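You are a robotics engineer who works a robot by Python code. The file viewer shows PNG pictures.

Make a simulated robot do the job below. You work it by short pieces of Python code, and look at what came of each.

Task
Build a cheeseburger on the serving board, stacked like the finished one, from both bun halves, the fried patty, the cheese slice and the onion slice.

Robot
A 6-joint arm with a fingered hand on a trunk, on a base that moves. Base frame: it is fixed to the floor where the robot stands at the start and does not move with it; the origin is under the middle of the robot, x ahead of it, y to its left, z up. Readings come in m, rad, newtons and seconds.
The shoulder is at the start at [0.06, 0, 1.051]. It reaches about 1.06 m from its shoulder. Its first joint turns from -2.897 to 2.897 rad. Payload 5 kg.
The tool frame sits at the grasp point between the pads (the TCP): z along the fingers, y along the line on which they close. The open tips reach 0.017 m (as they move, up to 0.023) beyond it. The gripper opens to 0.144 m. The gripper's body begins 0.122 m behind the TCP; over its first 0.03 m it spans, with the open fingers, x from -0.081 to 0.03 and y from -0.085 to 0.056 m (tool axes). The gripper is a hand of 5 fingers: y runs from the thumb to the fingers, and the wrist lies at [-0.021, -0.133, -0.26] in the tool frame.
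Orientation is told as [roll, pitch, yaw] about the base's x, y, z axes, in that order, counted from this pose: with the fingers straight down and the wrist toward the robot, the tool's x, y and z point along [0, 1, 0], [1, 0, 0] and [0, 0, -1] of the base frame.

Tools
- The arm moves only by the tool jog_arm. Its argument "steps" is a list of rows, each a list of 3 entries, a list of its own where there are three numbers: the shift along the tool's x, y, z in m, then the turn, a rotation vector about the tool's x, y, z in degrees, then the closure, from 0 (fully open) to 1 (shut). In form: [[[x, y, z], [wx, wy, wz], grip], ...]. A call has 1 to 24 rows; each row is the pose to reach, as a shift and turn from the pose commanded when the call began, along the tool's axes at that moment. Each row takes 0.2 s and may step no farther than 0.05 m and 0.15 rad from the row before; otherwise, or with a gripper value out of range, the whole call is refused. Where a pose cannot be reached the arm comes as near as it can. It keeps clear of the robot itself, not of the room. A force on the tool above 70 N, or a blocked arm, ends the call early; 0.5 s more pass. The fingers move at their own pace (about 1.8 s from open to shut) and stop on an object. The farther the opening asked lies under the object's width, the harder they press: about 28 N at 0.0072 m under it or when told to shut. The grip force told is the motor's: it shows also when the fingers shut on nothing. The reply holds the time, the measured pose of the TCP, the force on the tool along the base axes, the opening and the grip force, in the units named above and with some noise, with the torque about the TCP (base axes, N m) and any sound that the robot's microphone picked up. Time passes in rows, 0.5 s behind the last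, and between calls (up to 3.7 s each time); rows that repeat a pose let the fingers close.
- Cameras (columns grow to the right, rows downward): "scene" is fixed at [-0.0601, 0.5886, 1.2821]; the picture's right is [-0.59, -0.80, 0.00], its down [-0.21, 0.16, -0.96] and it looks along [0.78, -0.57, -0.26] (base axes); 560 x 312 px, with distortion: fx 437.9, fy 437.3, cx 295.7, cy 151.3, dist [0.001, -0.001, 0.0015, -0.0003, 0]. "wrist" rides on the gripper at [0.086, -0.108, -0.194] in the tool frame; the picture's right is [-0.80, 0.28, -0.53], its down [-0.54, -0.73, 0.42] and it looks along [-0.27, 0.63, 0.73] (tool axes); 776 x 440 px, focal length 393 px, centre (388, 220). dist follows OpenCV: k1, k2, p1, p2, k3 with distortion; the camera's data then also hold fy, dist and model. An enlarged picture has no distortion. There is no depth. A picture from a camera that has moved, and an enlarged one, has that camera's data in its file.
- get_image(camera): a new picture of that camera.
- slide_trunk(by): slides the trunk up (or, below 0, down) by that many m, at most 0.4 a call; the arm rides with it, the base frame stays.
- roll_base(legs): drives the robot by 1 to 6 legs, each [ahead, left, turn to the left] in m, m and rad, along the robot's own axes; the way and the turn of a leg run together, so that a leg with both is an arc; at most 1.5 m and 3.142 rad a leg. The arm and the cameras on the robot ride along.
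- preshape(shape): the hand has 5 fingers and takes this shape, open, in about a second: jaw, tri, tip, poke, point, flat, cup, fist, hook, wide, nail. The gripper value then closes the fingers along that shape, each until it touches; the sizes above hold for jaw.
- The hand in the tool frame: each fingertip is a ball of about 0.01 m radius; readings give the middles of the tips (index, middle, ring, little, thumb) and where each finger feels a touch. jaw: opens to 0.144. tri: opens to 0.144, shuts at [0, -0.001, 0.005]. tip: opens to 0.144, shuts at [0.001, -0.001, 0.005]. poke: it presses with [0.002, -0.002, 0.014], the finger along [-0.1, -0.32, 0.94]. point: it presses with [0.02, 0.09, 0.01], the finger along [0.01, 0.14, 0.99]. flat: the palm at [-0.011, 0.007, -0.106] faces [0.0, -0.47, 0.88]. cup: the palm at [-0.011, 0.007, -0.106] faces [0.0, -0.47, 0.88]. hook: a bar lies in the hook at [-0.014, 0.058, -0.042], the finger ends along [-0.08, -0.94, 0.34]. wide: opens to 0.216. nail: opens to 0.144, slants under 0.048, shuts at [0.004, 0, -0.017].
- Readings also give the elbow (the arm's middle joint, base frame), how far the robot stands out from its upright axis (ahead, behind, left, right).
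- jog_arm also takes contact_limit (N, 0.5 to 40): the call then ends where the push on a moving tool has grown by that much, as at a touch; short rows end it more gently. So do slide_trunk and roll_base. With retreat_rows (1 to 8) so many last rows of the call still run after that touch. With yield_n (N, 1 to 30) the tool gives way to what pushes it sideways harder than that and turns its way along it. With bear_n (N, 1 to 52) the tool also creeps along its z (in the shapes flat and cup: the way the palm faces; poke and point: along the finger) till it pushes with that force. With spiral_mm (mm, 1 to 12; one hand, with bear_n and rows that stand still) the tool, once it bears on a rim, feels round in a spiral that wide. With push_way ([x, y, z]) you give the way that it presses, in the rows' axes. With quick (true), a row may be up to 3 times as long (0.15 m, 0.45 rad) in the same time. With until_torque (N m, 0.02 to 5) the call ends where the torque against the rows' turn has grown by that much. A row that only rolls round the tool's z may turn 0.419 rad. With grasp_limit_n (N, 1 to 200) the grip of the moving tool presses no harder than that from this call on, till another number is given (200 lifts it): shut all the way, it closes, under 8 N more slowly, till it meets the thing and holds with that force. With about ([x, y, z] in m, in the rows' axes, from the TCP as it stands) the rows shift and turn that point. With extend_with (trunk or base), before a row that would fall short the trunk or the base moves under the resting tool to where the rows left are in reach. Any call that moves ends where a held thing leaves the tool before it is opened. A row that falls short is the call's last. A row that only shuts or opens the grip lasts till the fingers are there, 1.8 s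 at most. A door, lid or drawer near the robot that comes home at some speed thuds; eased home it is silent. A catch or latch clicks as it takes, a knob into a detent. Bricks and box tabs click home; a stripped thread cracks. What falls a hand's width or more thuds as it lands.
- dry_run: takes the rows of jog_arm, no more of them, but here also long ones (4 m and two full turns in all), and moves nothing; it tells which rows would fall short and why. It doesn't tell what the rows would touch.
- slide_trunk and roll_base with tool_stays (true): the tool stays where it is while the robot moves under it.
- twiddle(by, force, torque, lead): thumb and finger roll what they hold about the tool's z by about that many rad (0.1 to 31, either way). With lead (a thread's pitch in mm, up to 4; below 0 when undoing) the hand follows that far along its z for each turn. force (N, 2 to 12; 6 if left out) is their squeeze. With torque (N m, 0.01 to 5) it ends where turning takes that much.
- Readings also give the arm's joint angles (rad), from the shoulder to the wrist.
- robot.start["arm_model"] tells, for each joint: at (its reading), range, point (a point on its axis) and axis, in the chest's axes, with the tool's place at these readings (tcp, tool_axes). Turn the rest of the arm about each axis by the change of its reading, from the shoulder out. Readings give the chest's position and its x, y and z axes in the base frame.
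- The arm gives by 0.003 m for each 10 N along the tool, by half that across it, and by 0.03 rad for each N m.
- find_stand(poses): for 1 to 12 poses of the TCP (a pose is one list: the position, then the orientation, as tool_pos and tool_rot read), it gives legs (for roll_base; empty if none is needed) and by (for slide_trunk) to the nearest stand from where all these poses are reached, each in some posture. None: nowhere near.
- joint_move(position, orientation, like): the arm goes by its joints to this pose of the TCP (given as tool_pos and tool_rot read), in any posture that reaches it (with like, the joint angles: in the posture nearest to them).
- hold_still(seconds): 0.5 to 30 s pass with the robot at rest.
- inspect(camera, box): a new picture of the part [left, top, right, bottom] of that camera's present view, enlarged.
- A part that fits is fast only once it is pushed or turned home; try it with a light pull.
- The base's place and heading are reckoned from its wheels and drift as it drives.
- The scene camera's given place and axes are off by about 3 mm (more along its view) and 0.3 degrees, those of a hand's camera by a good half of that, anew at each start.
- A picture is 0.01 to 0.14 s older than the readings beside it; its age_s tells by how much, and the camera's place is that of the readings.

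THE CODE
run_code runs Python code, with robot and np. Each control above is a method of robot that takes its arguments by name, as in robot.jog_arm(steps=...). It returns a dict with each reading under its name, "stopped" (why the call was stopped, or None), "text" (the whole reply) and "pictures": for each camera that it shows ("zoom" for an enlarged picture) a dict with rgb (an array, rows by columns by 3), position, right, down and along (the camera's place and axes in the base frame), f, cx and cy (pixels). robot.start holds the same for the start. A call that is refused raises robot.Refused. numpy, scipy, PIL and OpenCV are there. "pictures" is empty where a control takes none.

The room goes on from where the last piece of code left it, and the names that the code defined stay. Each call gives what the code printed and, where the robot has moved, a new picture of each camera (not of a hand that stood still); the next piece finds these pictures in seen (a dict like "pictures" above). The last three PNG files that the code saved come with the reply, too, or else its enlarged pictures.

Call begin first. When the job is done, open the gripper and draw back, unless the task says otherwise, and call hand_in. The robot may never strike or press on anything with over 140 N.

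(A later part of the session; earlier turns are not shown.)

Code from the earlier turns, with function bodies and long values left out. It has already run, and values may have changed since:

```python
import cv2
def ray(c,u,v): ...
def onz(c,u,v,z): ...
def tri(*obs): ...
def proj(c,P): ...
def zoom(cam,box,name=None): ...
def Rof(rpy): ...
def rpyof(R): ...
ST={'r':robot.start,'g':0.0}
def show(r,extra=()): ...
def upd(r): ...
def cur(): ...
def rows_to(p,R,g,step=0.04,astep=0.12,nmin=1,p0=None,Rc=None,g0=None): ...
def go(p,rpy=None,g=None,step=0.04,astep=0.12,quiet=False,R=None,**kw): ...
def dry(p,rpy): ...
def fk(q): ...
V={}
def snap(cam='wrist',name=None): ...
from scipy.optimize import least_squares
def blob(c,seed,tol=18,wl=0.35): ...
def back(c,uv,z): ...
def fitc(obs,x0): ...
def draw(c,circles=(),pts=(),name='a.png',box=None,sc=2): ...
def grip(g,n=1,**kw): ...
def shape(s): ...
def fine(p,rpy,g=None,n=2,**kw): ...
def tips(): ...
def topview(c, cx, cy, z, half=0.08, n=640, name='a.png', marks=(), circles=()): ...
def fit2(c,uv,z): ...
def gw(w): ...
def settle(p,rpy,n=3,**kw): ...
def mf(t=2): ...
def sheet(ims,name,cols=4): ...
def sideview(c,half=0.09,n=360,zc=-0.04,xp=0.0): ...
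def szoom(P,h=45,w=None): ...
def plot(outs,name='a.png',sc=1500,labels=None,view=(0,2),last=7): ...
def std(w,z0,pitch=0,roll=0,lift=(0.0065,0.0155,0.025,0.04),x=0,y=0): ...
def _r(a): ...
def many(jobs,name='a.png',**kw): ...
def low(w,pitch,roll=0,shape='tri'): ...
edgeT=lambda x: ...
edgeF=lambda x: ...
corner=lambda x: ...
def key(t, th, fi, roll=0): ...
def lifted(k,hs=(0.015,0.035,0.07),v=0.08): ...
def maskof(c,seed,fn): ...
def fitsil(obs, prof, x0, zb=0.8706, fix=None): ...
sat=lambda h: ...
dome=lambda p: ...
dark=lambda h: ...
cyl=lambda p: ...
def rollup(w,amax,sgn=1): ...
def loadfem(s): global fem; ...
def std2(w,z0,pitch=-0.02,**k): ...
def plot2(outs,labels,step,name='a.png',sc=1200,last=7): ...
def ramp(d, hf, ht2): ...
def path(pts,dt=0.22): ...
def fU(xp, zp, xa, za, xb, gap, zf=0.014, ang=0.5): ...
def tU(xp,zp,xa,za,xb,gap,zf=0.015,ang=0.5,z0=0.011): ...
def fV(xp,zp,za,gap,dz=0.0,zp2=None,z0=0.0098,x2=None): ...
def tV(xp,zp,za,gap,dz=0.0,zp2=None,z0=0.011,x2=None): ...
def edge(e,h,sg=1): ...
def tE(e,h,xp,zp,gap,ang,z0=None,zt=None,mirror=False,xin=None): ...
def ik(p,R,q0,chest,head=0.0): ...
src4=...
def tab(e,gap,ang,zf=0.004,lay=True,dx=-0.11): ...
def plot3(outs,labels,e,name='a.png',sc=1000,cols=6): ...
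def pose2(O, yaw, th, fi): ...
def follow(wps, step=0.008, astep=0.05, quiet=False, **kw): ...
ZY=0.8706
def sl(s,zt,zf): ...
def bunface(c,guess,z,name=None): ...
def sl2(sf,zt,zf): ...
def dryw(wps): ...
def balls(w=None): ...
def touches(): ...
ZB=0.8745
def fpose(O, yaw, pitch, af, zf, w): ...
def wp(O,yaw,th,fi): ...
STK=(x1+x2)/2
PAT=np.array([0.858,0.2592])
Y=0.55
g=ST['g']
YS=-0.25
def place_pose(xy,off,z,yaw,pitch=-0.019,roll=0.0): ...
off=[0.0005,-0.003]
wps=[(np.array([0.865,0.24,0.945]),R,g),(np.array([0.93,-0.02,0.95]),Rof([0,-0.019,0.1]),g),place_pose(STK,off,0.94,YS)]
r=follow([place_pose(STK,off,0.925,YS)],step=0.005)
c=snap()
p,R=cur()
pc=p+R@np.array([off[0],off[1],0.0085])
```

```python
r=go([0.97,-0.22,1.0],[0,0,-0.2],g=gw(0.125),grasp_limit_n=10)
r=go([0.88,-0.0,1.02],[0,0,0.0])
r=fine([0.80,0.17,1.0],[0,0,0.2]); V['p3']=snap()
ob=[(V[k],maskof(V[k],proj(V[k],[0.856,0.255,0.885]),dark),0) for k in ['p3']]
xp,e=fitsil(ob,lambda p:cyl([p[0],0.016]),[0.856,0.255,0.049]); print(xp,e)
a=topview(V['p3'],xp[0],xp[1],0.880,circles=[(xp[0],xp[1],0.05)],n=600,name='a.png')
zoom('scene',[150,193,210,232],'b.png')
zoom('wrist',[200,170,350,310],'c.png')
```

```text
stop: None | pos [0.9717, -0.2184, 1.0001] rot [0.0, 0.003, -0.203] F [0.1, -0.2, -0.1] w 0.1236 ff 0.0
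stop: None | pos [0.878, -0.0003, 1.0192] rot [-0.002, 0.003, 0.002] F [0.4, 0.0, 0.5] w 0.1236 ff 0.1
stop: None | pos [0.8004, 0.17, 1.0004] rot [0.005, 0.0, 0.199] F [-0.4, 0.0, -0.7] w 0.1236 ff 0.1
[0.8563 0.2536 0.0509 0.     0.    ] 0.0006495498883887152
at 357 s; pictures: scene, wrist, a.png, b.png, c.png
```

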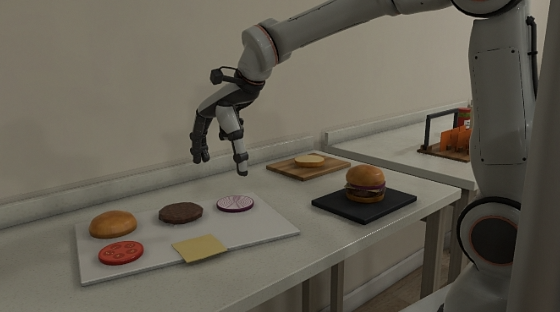

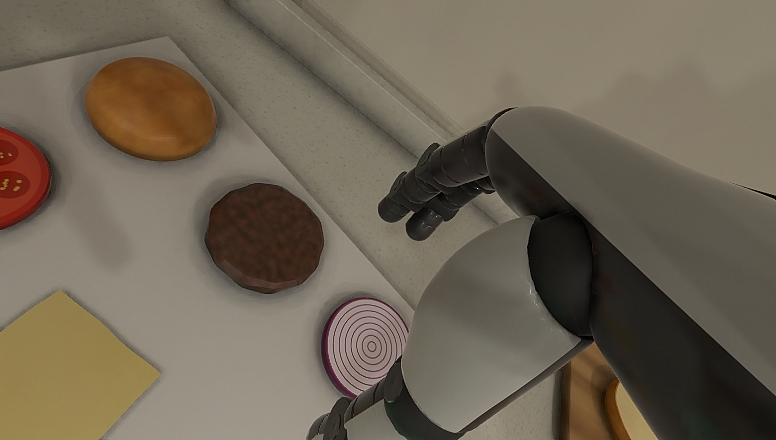

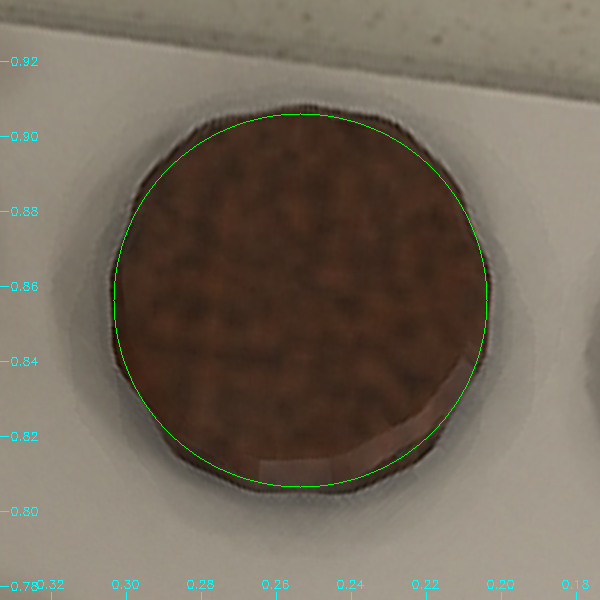

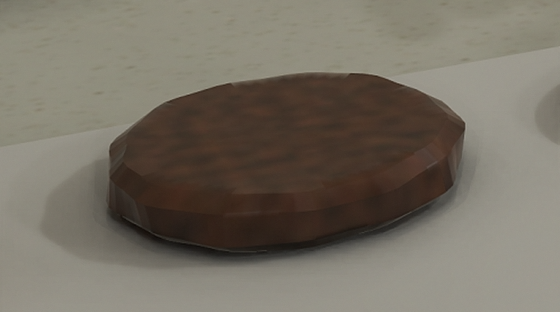

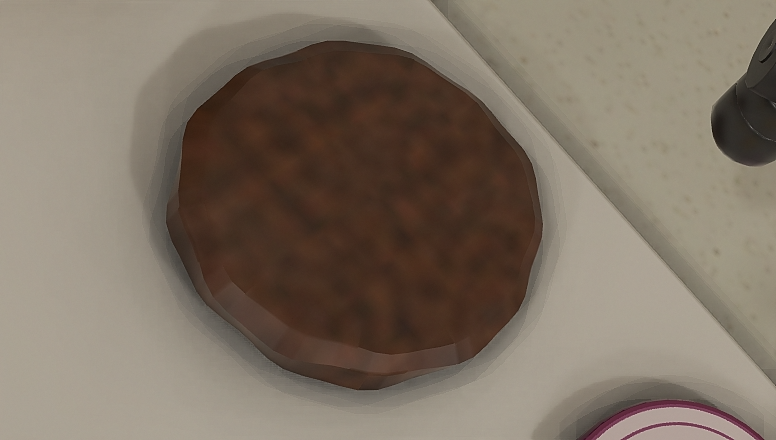

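```python
src5=src4.replace("step=None):","step=None,force=None,kc=60.,kg=60.):").replace("kc=60.; kg=60.; prev","wd=None; Nn=0; prev").replace("        k=KK[it]; cs=","""        k=KK[it].copy()
        if force is not None:
            if wd is None: wd=k[6]
            wd-=dt*(force-Nn)/40.; wd=max(wd,0.05); k[6]=wd
        cs=""").replace("        if step is not None:\n            if it==0","        ey=Rs[it][:,1]; Nn=0.5*(ft[-1]@ey-sum(q_@ey for q_ in ft[:-1]))\n        if step is not None:\n            if it==0").replace("J=J.min())","J=J.min(),w=k[6])")
loadfem(src5)
PATP=[(0.047,0),(0.0503,0.004),(0.0503,0.012),(0.046,0.016)]
def pk(z0,pitch):
    return [(0,0,0,z0,0,pitch,0,0.101),(0.2,0,0,z0,0,pitch,0,0.1),(0.45,0,0,z0+0.016,0,pitch,0,0.1),(0.6,0,0,z0+0.026,0,pitch,0,0.1),(0.9,0,0,z0+0.026,0,pitch,0,0.1)]
P0=dict(prof=PATP,rho=850,dt=1.5e-4,kc=700.,kg=500.,nu=0.3,mu=1.0)
outs=many([('E%d F%.1f'%(E/1e3,F),pk(0.0166,-0.019),dict(P0,E=E,force=F)) for E,F in [(50e3,4),(100e3,4),(50e3,2),(100e3,2)]],last=5)
for o in outs: print(round(o['W'],2),[(round(l['w'],4),round(float(l['cs'][0][0][2]-l['x'][:,2].min()),4)) for l in o['log']])
```

```text
42.529287815093994
1.02 [(np.float64(0.101), 0.0102), (np.float64(0.0877), 0.0102), (np.float64(0.0807), 0.0262), (np.float64(0.0745), 0.0361), (np.float64(0.05), 0.0358)]
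1.02 [(np.float64(0.101), 0.0102), (np.float64(0.0905), 0.0102), (np.float64(0.0867), 0.0239), (np.float64(0.0854), 0.0249), (np.float64(0.0847), 0.0255)]
1.02 [(np.float64(0.101), 0.0102), (np.float64(0.0934), 0.0102), (np.float64(0.0885), 0.026), (np.float64(0.0822), 0.0361), (np.float64(0.0672), 0.0359)]
1.02 [(np.float64(0.101), 0.0102), (np.float64(0.0945), 0.0102), (np.float64(0.0922), 0.0188), (np.float64(0.0918), 0.0192), (np.float64(0.0919), 0.0184)]
at 357 s; pictures: a.png
```

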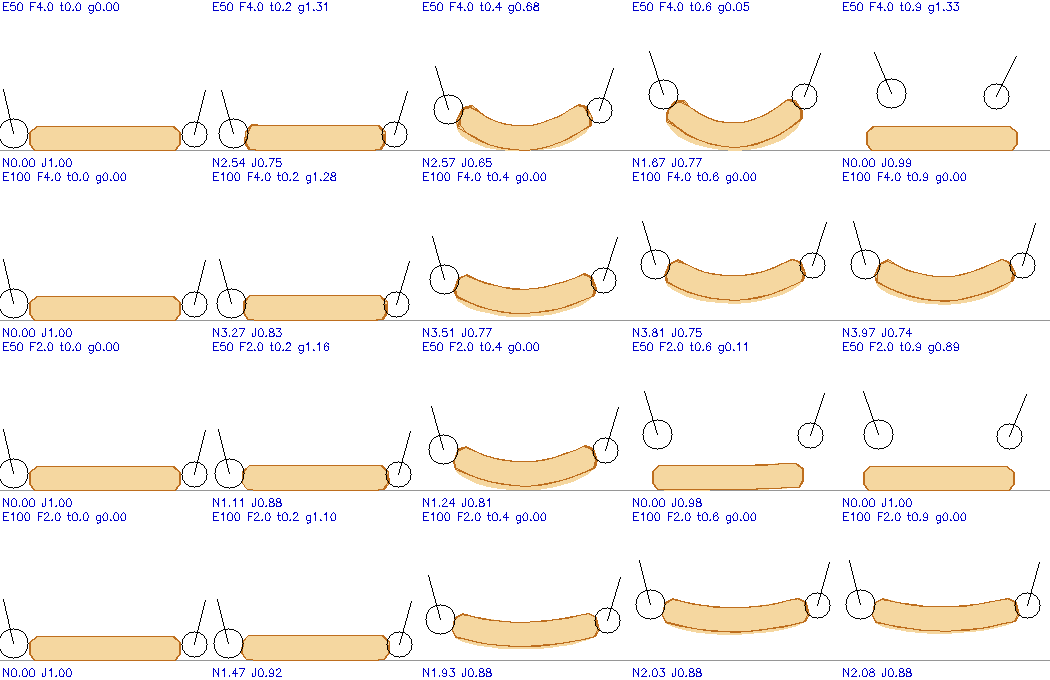

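```python
P1=dict(P0,mu=0.5,E=130e3,dt=1.3e-4)
eF=lambda x:np.where(x[:,0]<0.035,0,-0.0095)
outs=many([('base4',pk(0.0166,-0.019),dict(P1,force=4)),('base2.5',pk(0.0166,-0.019),dict(P1,force=2.5)),
           ('fdown3',pk(low(0.1,0.04)[1],0.04),dict(P1,force=3,ground=eF)),('corner3',pk(0.0166-0.007,-0.019),dict(P1,force=3))],last=5,sc=1500)
for o in outs: print([(round(float(l['w']),4),round(float(l['cs'][0][0][2]-l['x'][:,2].min()),4)) for l in o['log']])
```

```text
54.32196640968323
[(0.101, 0.0102), (0.0915, 0.0102), (0.089, 0.0199), (0.0886, 0.0206), (0.0886, 0.0202)]
[(0.101, 0.0102), (0.094, 0.0102), (0.0921, 0.0177), (0.092, 0.0177), (0.092, 0.0172)]
[(0.101, 0.0032), (0.0931, 0.0034), (0.0922, 0.0093), (0.0922, 0.0093), (0.0922, 0.0087)]
[(0.101, 0.0032), (0.0927, 0.0032), (0.0922, 0.0062), (0.0922, 0.006), (0.0921, 0.0055)]
at 357 s; pictures: a.png
```

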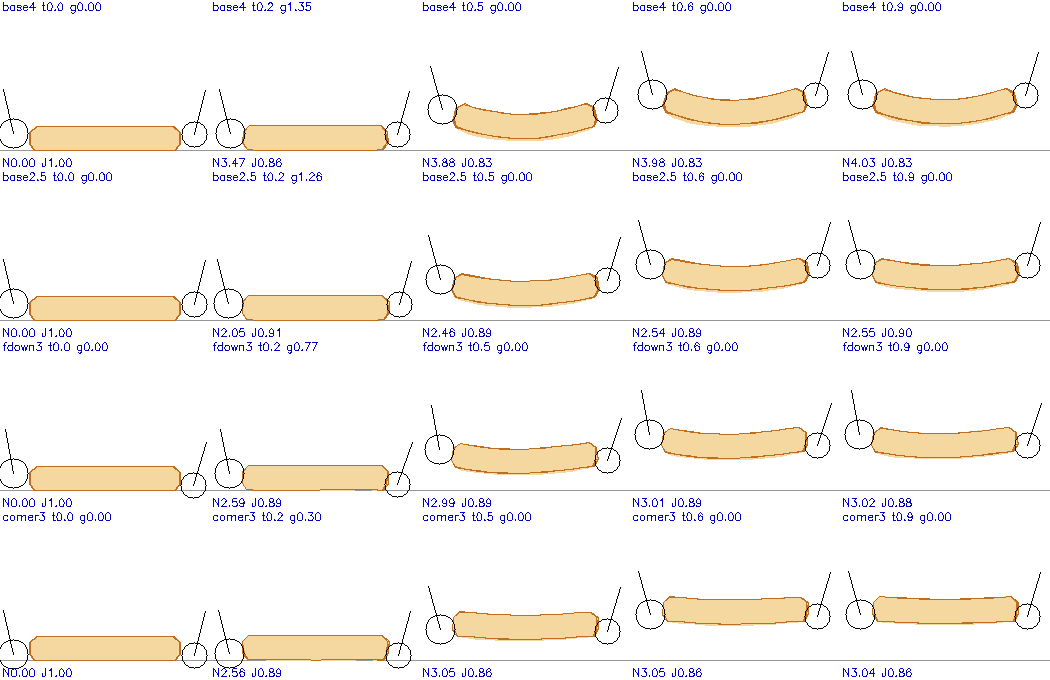

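```python
class Stop(Exception): pass
def must(r):
    if r['stopped']: raise Stop(r['stopped'])
    return r
print('onion',onz(V['p3'],371.5,346.5,0.8825),'cheese',onz(V['p3'],160,373,0.8735))
PAT=np.array([0.8565,0.2532]); Y=0.7
must(fine([*PAT,0.93],[0,-0.018,Y],g=gw(0.118),step=0.02))
must(fine([*PAT,0.90],[0,-0.018,Y],step=0.01))
r=go([*PAT,0.8885],[0,-0.018,Y],step=0.003,contact_limit=3); print(touches())
r=grip(gw(0.106)); r=grip(gw(0.088),grasp_limit_n=2.5); show(r); g=ST['g']
zs=0.8892
def ps(x,y,yaw): return place_pose((x,y),[0,-0.002],zs,yaw)
r=must(follow([ps(0.811,0.2375,0.72),ps(0.7667,0.1964,0.75),ps(0.712,0.146,0.75)],step=0.006,contact_limit=6))
zoom('scene',[190,165,310,255],'a.png')
```

```text
onion [0.8376 0.1203 0.8825] cheese [0.7265 0.2394 0.8735]
stop: None | pos [0.8564, 0.2531, 0.9294] rot [0.002, -0.018, 0.699] F [0.4, -0.2, -0.7] w 0.1188 ff 0.0
stop: None | pos [0.8553, 0.2531, 0.902] rot [-0.006, -0.018, 0.701] F [-0.7, 0.4, -0.8] w 0.1188 ff 0.1
stop: None | pos [0.8572, 0.2517, 0.8882] rot [0.003, -0.016, 0.699] F [-0.8, 0.7, -0.3] w 0.1188 ff 0.1
[]
stop: None | pos [0.8574, 0.2518, 0.8885] rot [0.001, -0.018, 0.699] F [0.0, -0.2, 0.2] w 0.0962 ff 1.8
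stop: None | pos [0.7146, 0.1472, 0.8866] rot [-0.001, -0.023, 0.75] F [0.0, 0.1, 0.9] w 0.0954 ff 2.8
at 373 s; pictures: scene, wrist, a.png
```

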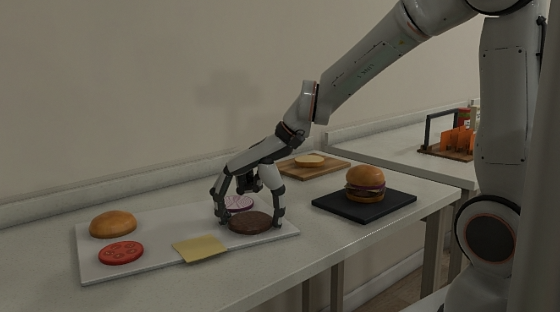

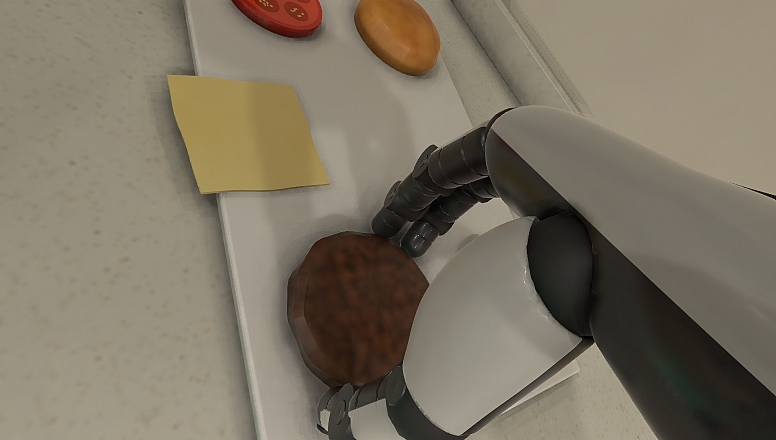

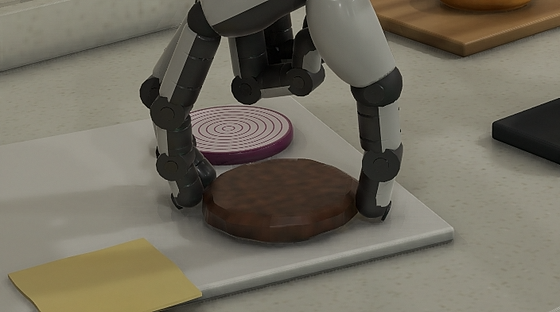

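```python
c1=onz(V['t3'],150,386,ZY); c2=onz(V['e1'],248,398,ZY); c3=onz(V['t3'],339,199,ZY); print(c1,c2,c3)
cc=snap(); f1=onz(cc,254,400,ZY); f2=onz(cc,187,20,ZY); print(f1,f2,np.arctan2(f2[0]-f1[0],f2[1]-f1[1]))
TA=-0.155; nF=np.array([np.cos(TA),np.sin(TA)]); nR=np.array([-nF[1],nF[0]])
CN=(c1[:2]+np.array([0.001,-0.001])+c2[:2])/2; print(CN,(f1[:2]-CN)@nF)
T=CN+0.024*(nF+nR); print(T)
zs=0.8895
r=must(follow([ps(*T,0.68)],step=0.005,contact_limit=6))
r=grip(gw(0.125),grasp_limit_n=10); p,R=cur()
r=must(follow([(p+[0,0,0.04],R,ST['g'])],step=0.01))
r=go([0.68,0.06,0.99],[0,0,0.3]); V['p4']=snap()
topview(V['p4'],*T,ZY+0.004,name='a.png',half=0.09,circles=[(*T,0.05)],marks=[CN])
zoom('scene',[240,195,320,250],'b.png')
```

```text
[0.6317 0.0745 0.8706] [0.6317 0.0761 0.8706] [0.8957 0.0382 0.8706]
[0.6357 0.1282 0.8706] [0.6688 0.3765 0.8706] 0.1326192437981273
[0.6322 0.0748] -0.0047565029464560395
[0.6596 0.0948]
stop: None | pos [0.6592, 0.0967, 0.8912] rot [0.003, -0.019, 0.684] F [0.1, 0.3, 1.4] w 0.0919 ff 2.3
stop: None | pos [0.6604, 0.0969, 0.9305] rot [0.001, -0.02, 0.684] F [-0.5, -0.3, -0.5] w 0.1248 ff 0.1
stop: None | pos [0.6788, 0.0592, 0.9918] rot [0.004, -0.003, 0.296] F [0.1, 0.3, 0.1] w 0.1248 ff 0.0
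at 381 s; pictures: scene, wrist, a.png, b.png
```

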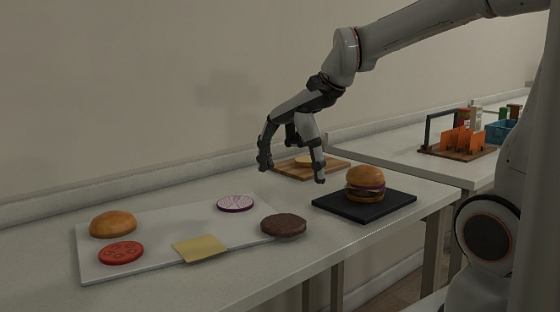

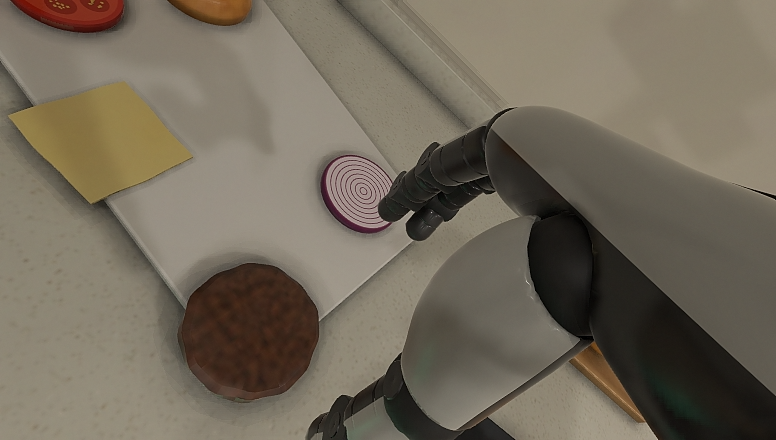

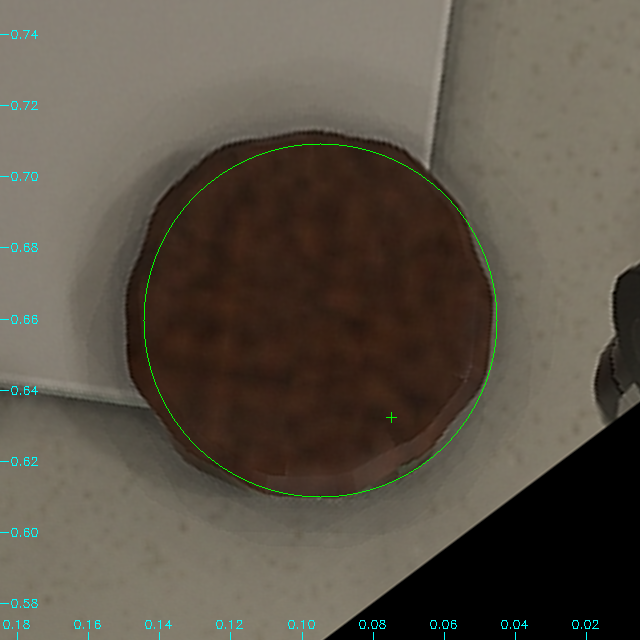

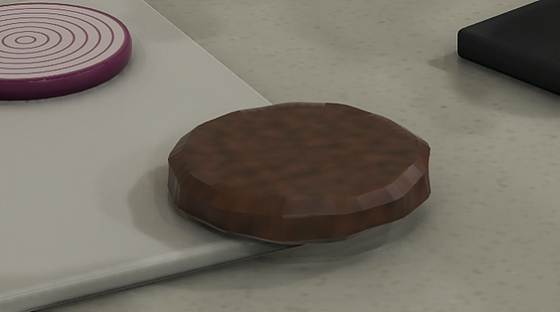

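```python
ob=[(V[k],maskof(V[k],proj(V[k],[0.661,0.097,0.885]),dark),0) for k in ['p4']]
xp,e=fitsil(ob,lambda p:cyl([p[0],0.016]),[0.661,0.097,0.049]); print(xp,e)
TA=-0.135; nF=np.array([np.cos(TA),np.sin(TA)]); nR=np.array([-nF[1],nF[0]])
CN=np.linalg.solve(np.array([nF,nR]),[nF@[0.6345,0.143],nR@[0.705,0.063]]); print(CN)
PAT=xp[:2]; T=CN+0.0215*(nF+nR); print(T); Y=-1.02
wps=[(np.array([*PAT,0.96]),Rof([0,-0.018,Y]),gw(0.118)),(np.array([*T,0.88]),Rof([0,-0.018,Y]),gw(0.118))]
if dryw(wps):
    must(fine([*PAT,0.96],[0,-0.018,Y],g=gw(0.118)))
    must(fine([*PAT,0.905],[0,-0.018,Y],step=0.012))
    r=go([*PAT,0.8885],[0,-0.018,Y],step=0.003,contact_limit=3); print(touches(),r['joint angles'])
    r=grip(gw(0.106)); r=grip(gw(0.09),grasp_limit_n=2.5); show(r)
    zs=0.8888
    r=must(follow([ps(*T,Y)],step=0.003,contact_limit=6))
    r=grip(gw(0.116),grasp_limit_n=10)
    r=go([*T,0.8812],[0,-0.018,Y],step=0.002,contact_limit=3); print(touches(),balls())
    zoom('scene',[235,185,335,260],'a.png'); c=snap()
    topview(c,*T,ZY+0.004,name='b.png',half=0.09,circles=[(*T,0.05)],marks=[CN,*tips()[[0,1,4]]])
```

```text
[0.659  0.0985 0.0508 0.     0.    ] 0.0008088066479271509
[0.6251 0.0739]
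[0.6493 0.0923]
every row is in reach
stop: None | pos [0.6595, 0.0976, 0.9604] rot [-0.002, -0.01, -1.013] F [-0.5, 0.3, 0.1] w 0.1206 ff 0.1
stop: None | pos [0.66, 0.0982, 0.9056] rot [0.004, -0.016, -1.015] F [-0.3, -0.1, -0.5] w 0.1206 ff 0.0
stop: None | pos [0.6586, 0.0998, 0.8879] rot [0.003, -0.017, -1.023] F [0.1, 0.0, 0.0] w 0.1206 ff 0.1
[] [-0.595, 0.012, 0.0, 2.187, -1.121, 1.312, 1.655]
stop: None | pos [0.6586, 0.0997, 0.8878] rot [0.003, -0.017, -1.023] F [-1.0, -0.6, 0.8] w 0.0981 ff 0.0
stop: None | pos [0.6492, 0.0882, 0.89] rot [-0.005, -0.027, -1.023] F [-0.9, -0.3, -0.3] w 0.097 ff 2.5
stop: None | pos [0.6502, 0.0937, 0.8795] rot [-0.002, -0.016, -1.016] F [-0.4, -0.4, 0.9] w 0.1181 ff 0.0
[] (array([0.6142, 0.1519, 0.8739]), array([0.6855, 0.0366, 0.8731]))
at 393 s; pictures: scene, wrist, a.png, b.png
```

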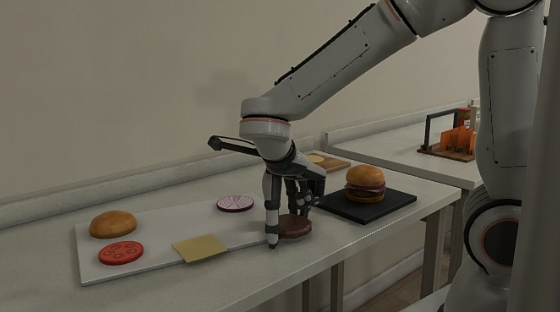

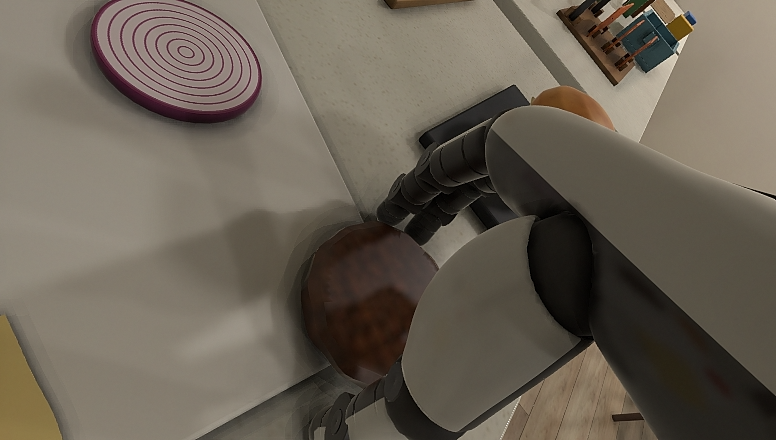

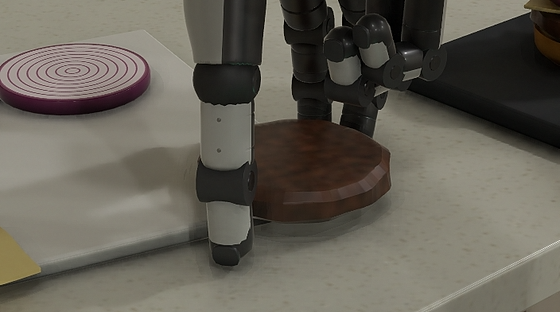

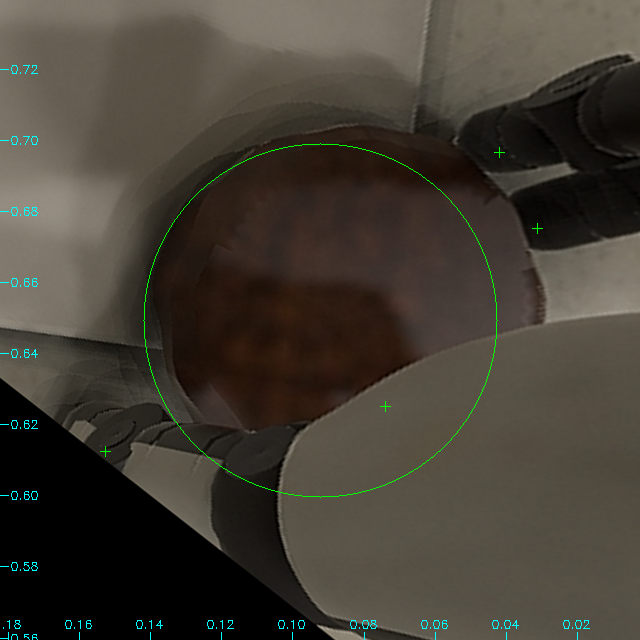

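```python
p,R=cur()
r=follow([(p+[0.001,-0.0025,0.0008],R,gw(0.105))])
r=grip(gw(0.080),grasp_limit_n=3); show(r,['fingertips','touch']); g=ST['g']
p,R=cur()
r=must(follow([(p+[0,0,0.016],R,g)],step=0.003))
print(mf(3),ST['r']['gripper_width'],ST['r']['finger_force'],ST['r']['fingertips'])
zoom('wrist',[260,190,480,420],'b.png'); A=snap()
p,R=cur()
r=must(follow([(p+[0,0,0.012],R,g),(p,R,g),(p+[0.012,0,0.012],R,g),(p,R,g)],step=0.02))
print(mf(6),ST['r']['gripper_width'],ST['r']['finger_force'],ST['r']['fingertips'])
zoom('scene',[235,180,335,255],'a.png'); zoom('wrist',[260,190,480,420],'c.png')
```

```text
stop: None | pos [0.6507, 0.0923, 0.8818] rot [-0.001, -0.016, -1.016] F [-0.2, 0.7, 0.9] w 0.1101 ff 0.0
stop: None | pos [0.6506, 0.0924, 0.8815] rot [-0.001, -0.016, -1.016] F [-0.4, -0.4, 0.2] w 0.0943 ff 3.2
   fingertips [[0.0119, 0.0558, 0.0059], [-0.0128, 0.0571, 0.0057], [-0.0347, -0.0103, -0.0842], [-0.0518, -0.0107, -0.093], [-0.0004, -0.0601, 0.0044]]
   touch None
stop: None | pos [0.6501, 0.0904, 0.8978] rot [-0.001, -0.016, -1.016] F [0.7, 0.3, -0.9] w 0.094 ff 3.8
[ 0.03  0.19 -1.  ] 0.094 2.9 [[0.0119, 0.0558, 0.0059], [-0.0128, 0.0571, 0.0057], [-0.0351, -0.0096, -0.0857], [-0.0517, -0.0095, -0.0936], [-0.0004, -0.0601, 0.0044]]
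stop: None | pos [0.6499, 0.0902, 0.8974] rot [-0.001, -0.018, -1.016] F [-0.6, -0.3, -0.9] w 0.094 ff 3.0
[-0.02 -0.1  -1.01] 0.094 3.0 [[0.0119, 0.0558, 0.0059], [-0.0128, 0.0571, 0.0057], [-0.0351, -0.0096, -0.0857], [-0.0517, -0.0095, -0.0936], [-0.0004, -0.0601, 0.0044]]
at 407 s; pictures: scene, wrist, b.png, a.png, c.png
```

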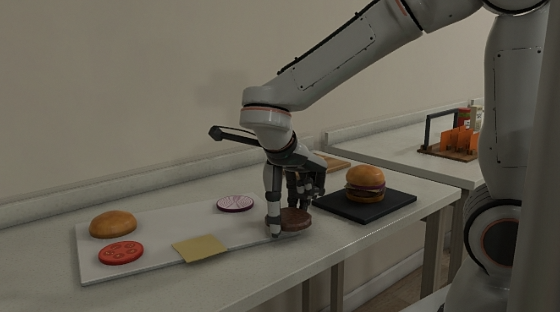

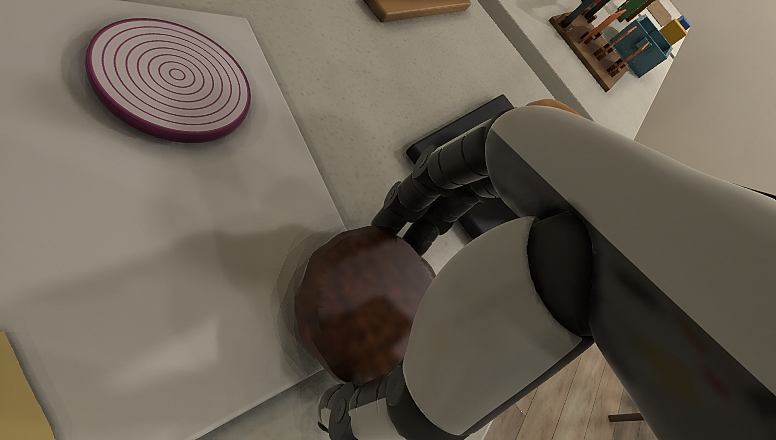

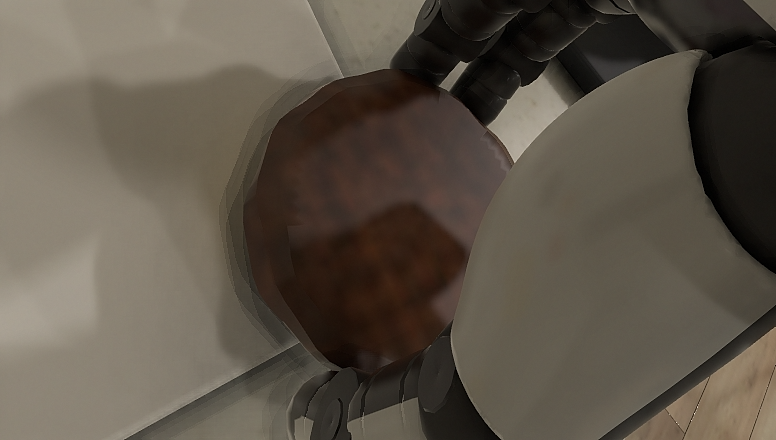

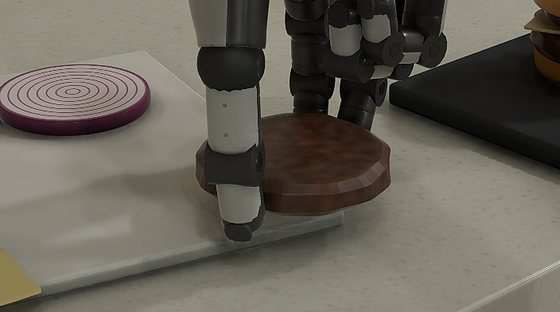

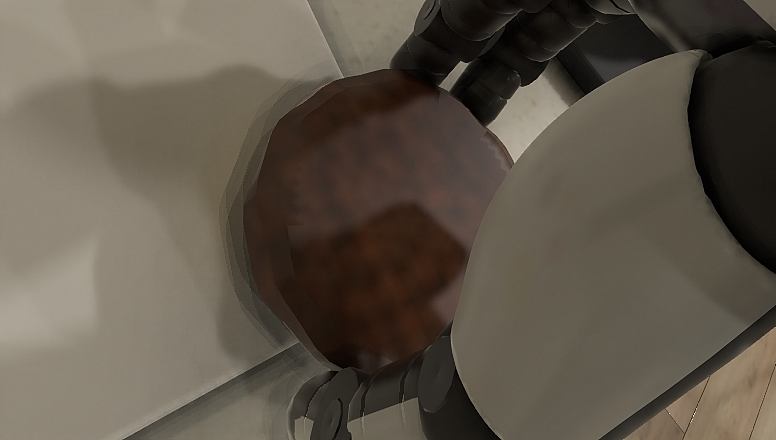

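```python
def edgefit(c,uv,circ,x0):
    # fit tool-frame offset so that the silhouette of given circles (r, z_tool) meets the contour points
    p,R=cur(); t=np.linspace(0,2*np.pi,180)
    def res(x):
        P=np.concatenate([np.c_[x[0]+r*np.cos(t),x[1]+r*np.sin(t),z+0*t] for r,z in circ])@R.T+p
        h=cv2.convexHull(proj(c,P).astype(np.float32))
        return np.array([cv2.pointPolygonTest(h,(float(u),float(v)),True) for u,v in uv])
    s=least_squares(res,x0,loss='cauchy',f_scale=1.0,diff_step=None,x_scale=0.001,jac=lambda x:np.stack([(res(x+d)-res(x-d))/0.0006 for d in np.eye(2)*0.0003],1)); return s.x,np.median(np.abs(s.fun))
z=zoom('wrist',[260,190,480,420])
uv=[(330,84),(300,100),(276,121),(258,165),(244,205),(246,245),(259,288),(280,320),(305,350),(370,70),(512,158),(490,130)]
off,e=edgefit(z,uv,[(0.047,0.011),(0.0503,0.007),(0.0503,-0.001),(0.046,-0.005)],np.array([0.0,-0.002])); print(off,e)
off=np.array([off[0]*0.7,(off[1]-0.002)/2]); print(off)
wps=[(np.array([0.67,0.085,0.91]),cur()[1],g),(np.array([0.76,0.04,0.925]),Rof([0,-0.018,-0.8]),g),(np.array([0.87,-0.05,0.935]),Rof([0,-0.018,-0.5]),g),place_pose(STK,off,0.935,YS)]
if dryw(wps):
    r=must(follow(wps,step=0.010,astep=0.04))
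    r=must(follow([place_pose(STK,off,0.922,YS)],step=0.004))
    c=snap(); V['pp']=c
    draw(c,[(*STK,ZB+0.0215,0.0475),(*STK,ZB+0.008,0.0472)],name='b.png',box=[200,170,500,420],sc=3)
    zoom('scene',[270,125,350,185],'a.png')
```

```text
[0.0012 0.0001] 1.2063903264463622
[ 0.0008 -0.001 ]
every row is in reach
stop: None | pos [0.9916, -0.2306, 0.9328] rot [0.011, -0.018, -0.249] F [-0.7, 0.0, -1.6] w 0.0939 ff 2.6
stop: None | pos [0.992, -0.2313, 0.9221] rot [0.0, -0.015, -0.251] F [0.3, 0.8, -1.0] w 0.0939 ff 2.8
at 420 s; pictures: scene, wrist, b.png, a.png
```

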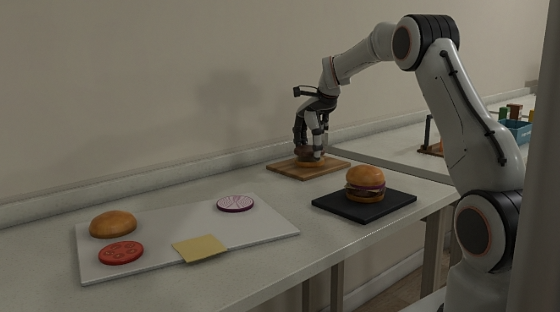

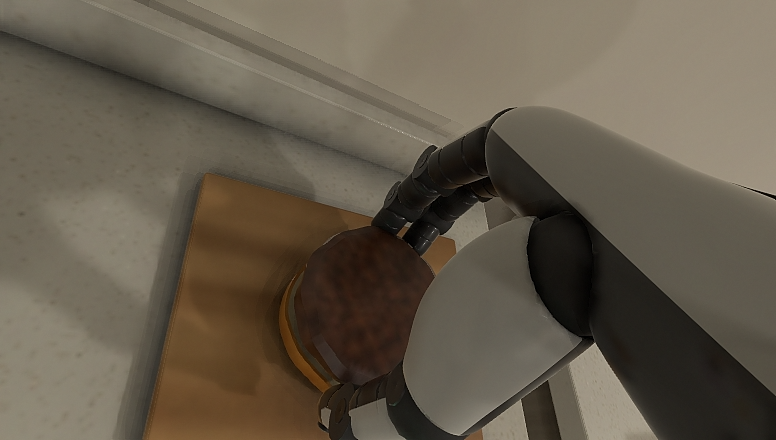

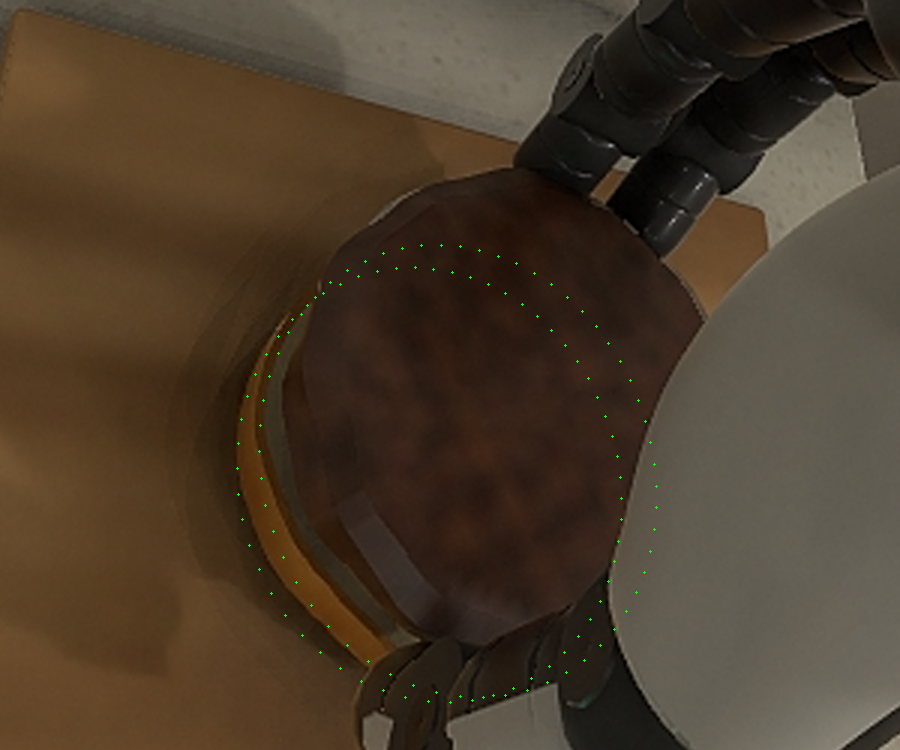

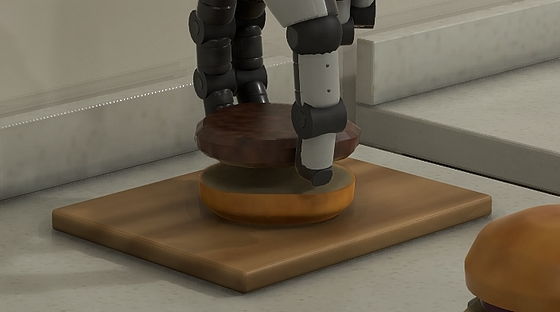

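```python
r=follow([place_pose(STK,off,0.9062,YS)],step=0.002,contact_limit=3); print(mf(2))
zoom('scene',[280,135,340,180],'a.png')
r=grip(gw(0.102),grasp_limit_n=10); r=grip(gw(0.122)); p,R=cur()
r=must(follow([(p+[0,0,0.05],R,ST['g'])],step=0.008))
r=fine([0.95,-0.29,1.01],[0,0,-0.35]); V['s1']=snap()
zoom('scene',[280,135,340,180],'b.png')
ob=[(V['s1'],maskof(V['s1'],proj(V['s1'],[*STK,0.91]),lambda h:(h[...,2]<88)&(h[...,0]<13)),0)]
topview(V['s1'],*STK,0.907,name='c.png',circles=[(*STK,0.0503)],marks=[STK])
```

```text
stop: None | pos [0.9921, -0.2302, 0.9068] rot [-0.003, -0.024, -0.248] F [0.2, -0.9, -1.1] w 0.0939 ff 2.9
[ 0.07 -0.06 -1.23]
stop: None | pos [0.9918, -0.2307, 0.9582] rot [-0.005, -0.025, -0.248] F [0.6, -0.5, 0.0] w 0.1208 ff 0.0
stop: None | pos [0.9495, -0.2889, 1.0111] rot [-0.009, 0.002, -0.351] F [0.0, 0.4, -0.5] w 0.1208 ff 0.1
at 429 s; pictures: scene, wrist, a.png, b.png, c.png
```

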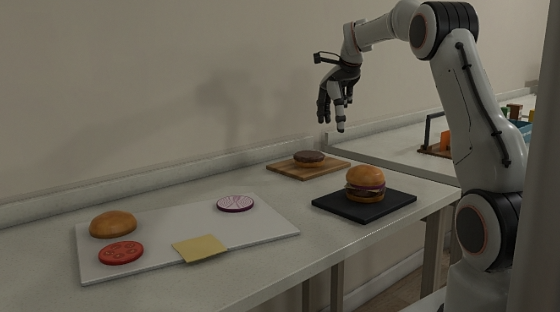

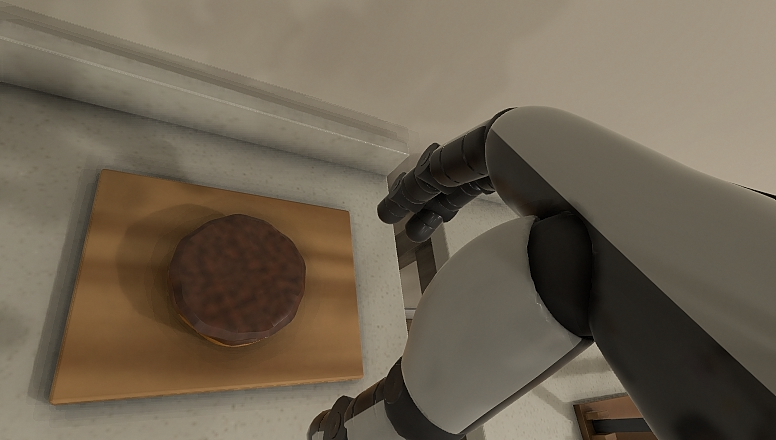

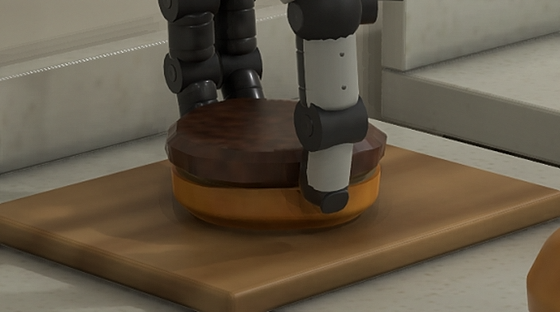

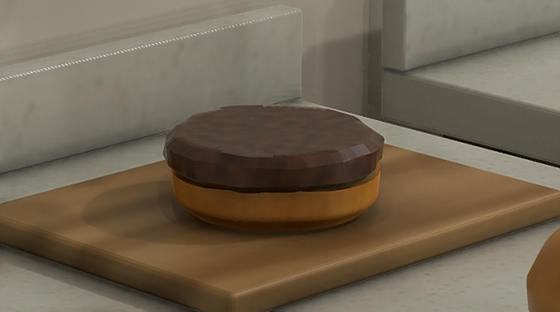

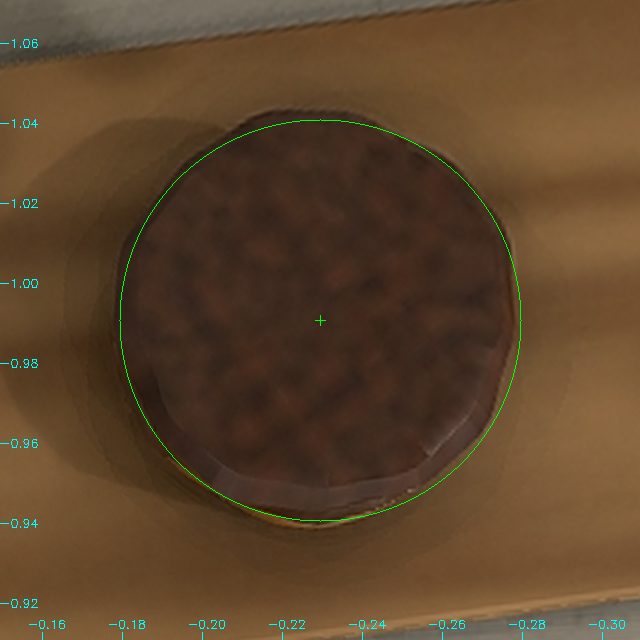

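```python
r=go([0.85,-0.05,1.03],[0,0,0.1],g=gw(0.03),grasp_limit_n=10)
r=fine([0.68,0.21,0.97],[0,0,0.45]); V['c1']=snap()
def cheese(c,guess,z,name=None,half=0.08):
    uv=blob(c,proj(c,[*guess,z]),11,0.2); P=back(c,uv,z)[:,:2]
    (cx,cy),(a,b),an=cv2.minAreaRect((P*1000).astype(np.float32)); box=cv2.boxPoints(((cx,cy),(a,b),an))/1000
    cor=np.array([P[np.argmax((P-[cx/1e3,cy/1e3])@(q-[cx/1e3,cy/1e3]))] for q in box])
    if name: topview(c,cx/1e3,cy/1e3,z,name=name,marks=cor,half=half)
    return cor.mean(0),cor,(a,b,an)
print(cheese(V['c1'],[0.685,0.283],ZY+0.003,'a.png'))
zoom('scene',[165,228,235,270],'b.png')
```

```text
stop: None | pos [0.851, -0.0498, 1.0307] rot [-0.005, -0.006, 0.096] F [-1.5, -0.8, 0.4] w 0.0319 ff 0.1
stop: None | pos [0.6821, 0.2095, 0.9715] rot [0.006, 0.005, 0.452] F [0.5, -0.1, -0.5] w 0.0312 ff 0.1
(array([0.6856, 0.2827]), array([[0.6427, 0.2439],
       [0.7255, 0.2399],
       [0.729 , 0.3222],
       [0.6451, 0.3246]]), (85.58943176269531, 86.8633041381836, 89.22941589355469))
at 435 s; pictures: scene, wrist, a.png, b.png
```

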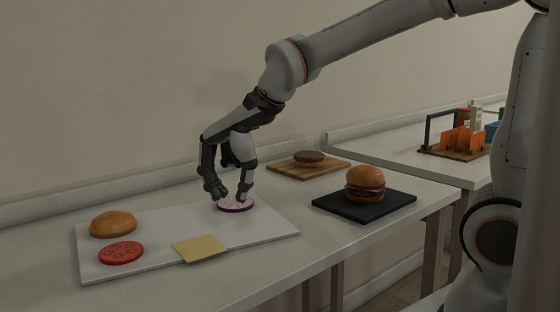

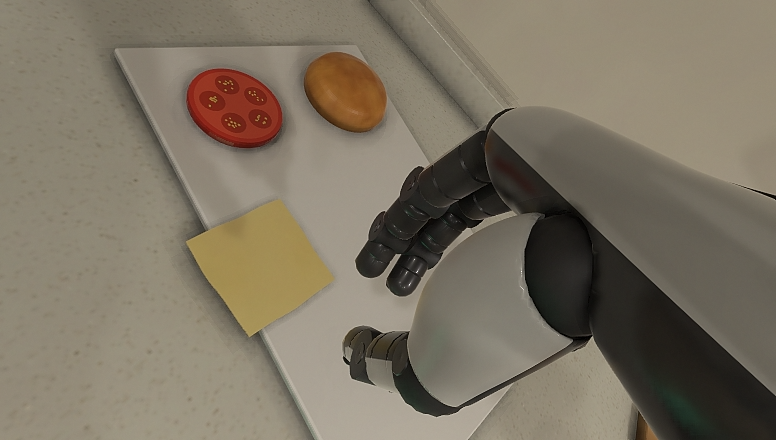

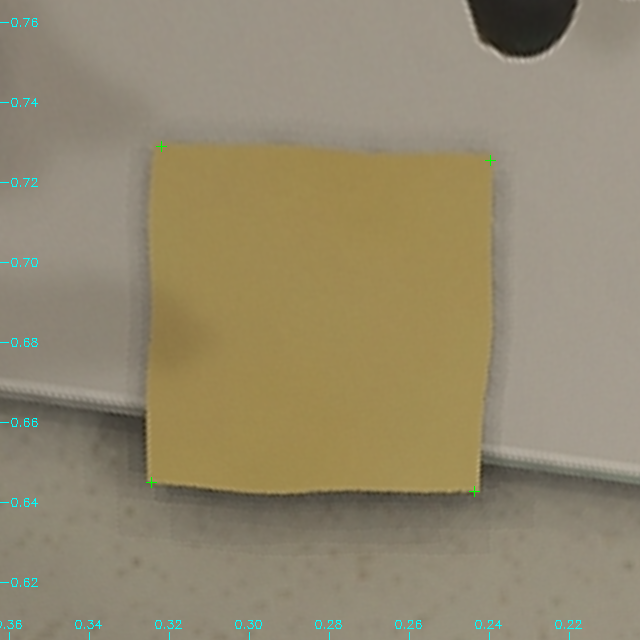

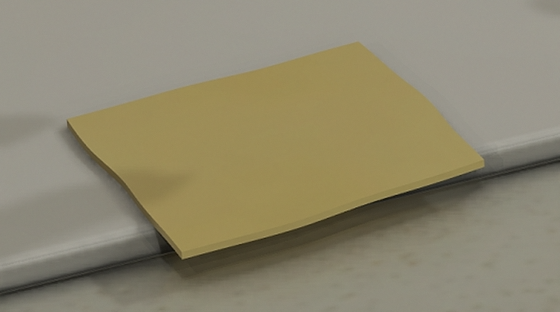

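```python
CH=np.array([0.6856,0.2827]); Y=0.1
must(fine([0.695,0.283,0.91],[0,-0.035,Y],step=0.02))
r=go([0.695,0.283,0.886],[0,-0.035,Y],step=0.0015,contact_limit=2); print(touches(),mf(1.5))
zoom('scene',[155,205,245,275],'a.png')
def drag(d,n,bear=1.5,yaw=0.0):
    p,R=cur(); dl=R.T@np.array([d[0],d[1],0]); w=R.T@np.array([0,0,np.degrees(yaw)])
    rows=[[(dl*i/n).tolist(),(w*i/n).tolist(),ST['g']] for i in range(1,n+1)]
    r=upd(robot.jog_arm(steps=rows,bear_n=bear)); show(r,['touch']); return r
r=drag([-0.012,0],6); print(mf(1.5))
zoom('scene',[155,205,245,275],'b.png')
c=snap(); topview(c,0.68,0.283,ZY+0.003,name='c.png',marks=[[0.6427,0.2439],[0.7255,0.2399],[0.729,0.3222],[0.6451,0.3246]])
```

```text
stop: None | pos [0.6923, 0.2813, 0.9099] rot [-0.001, -0.032, 0.101] F [-0.3, -0.3, -0.1] w 0.0312 ff 0.0
stop: stopped in row 17: the force on the tool changed by as much as was asked; the commanded pose now lies on the row's line, as far along as the tool got | pos [0.6964, 0.2825, 0.8895] rot [-0.001, -0.03, 0.101] F [0.3, -1.0, 0.8] w 0.0285 ff 0.0
[] [ 0.41 -0.41  1.26]
stop: None | pos [0.6837, 0.2828, 0.8891] rot [-0.003, -0.032, 0.101] F [1.0, -0.6, 0.5] w 0.029 ff 0.0
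   touch None
[-0.07  0.11  0.09]
at 446 s; pictures: scene, wrist, a.png, b.png, c.png
```

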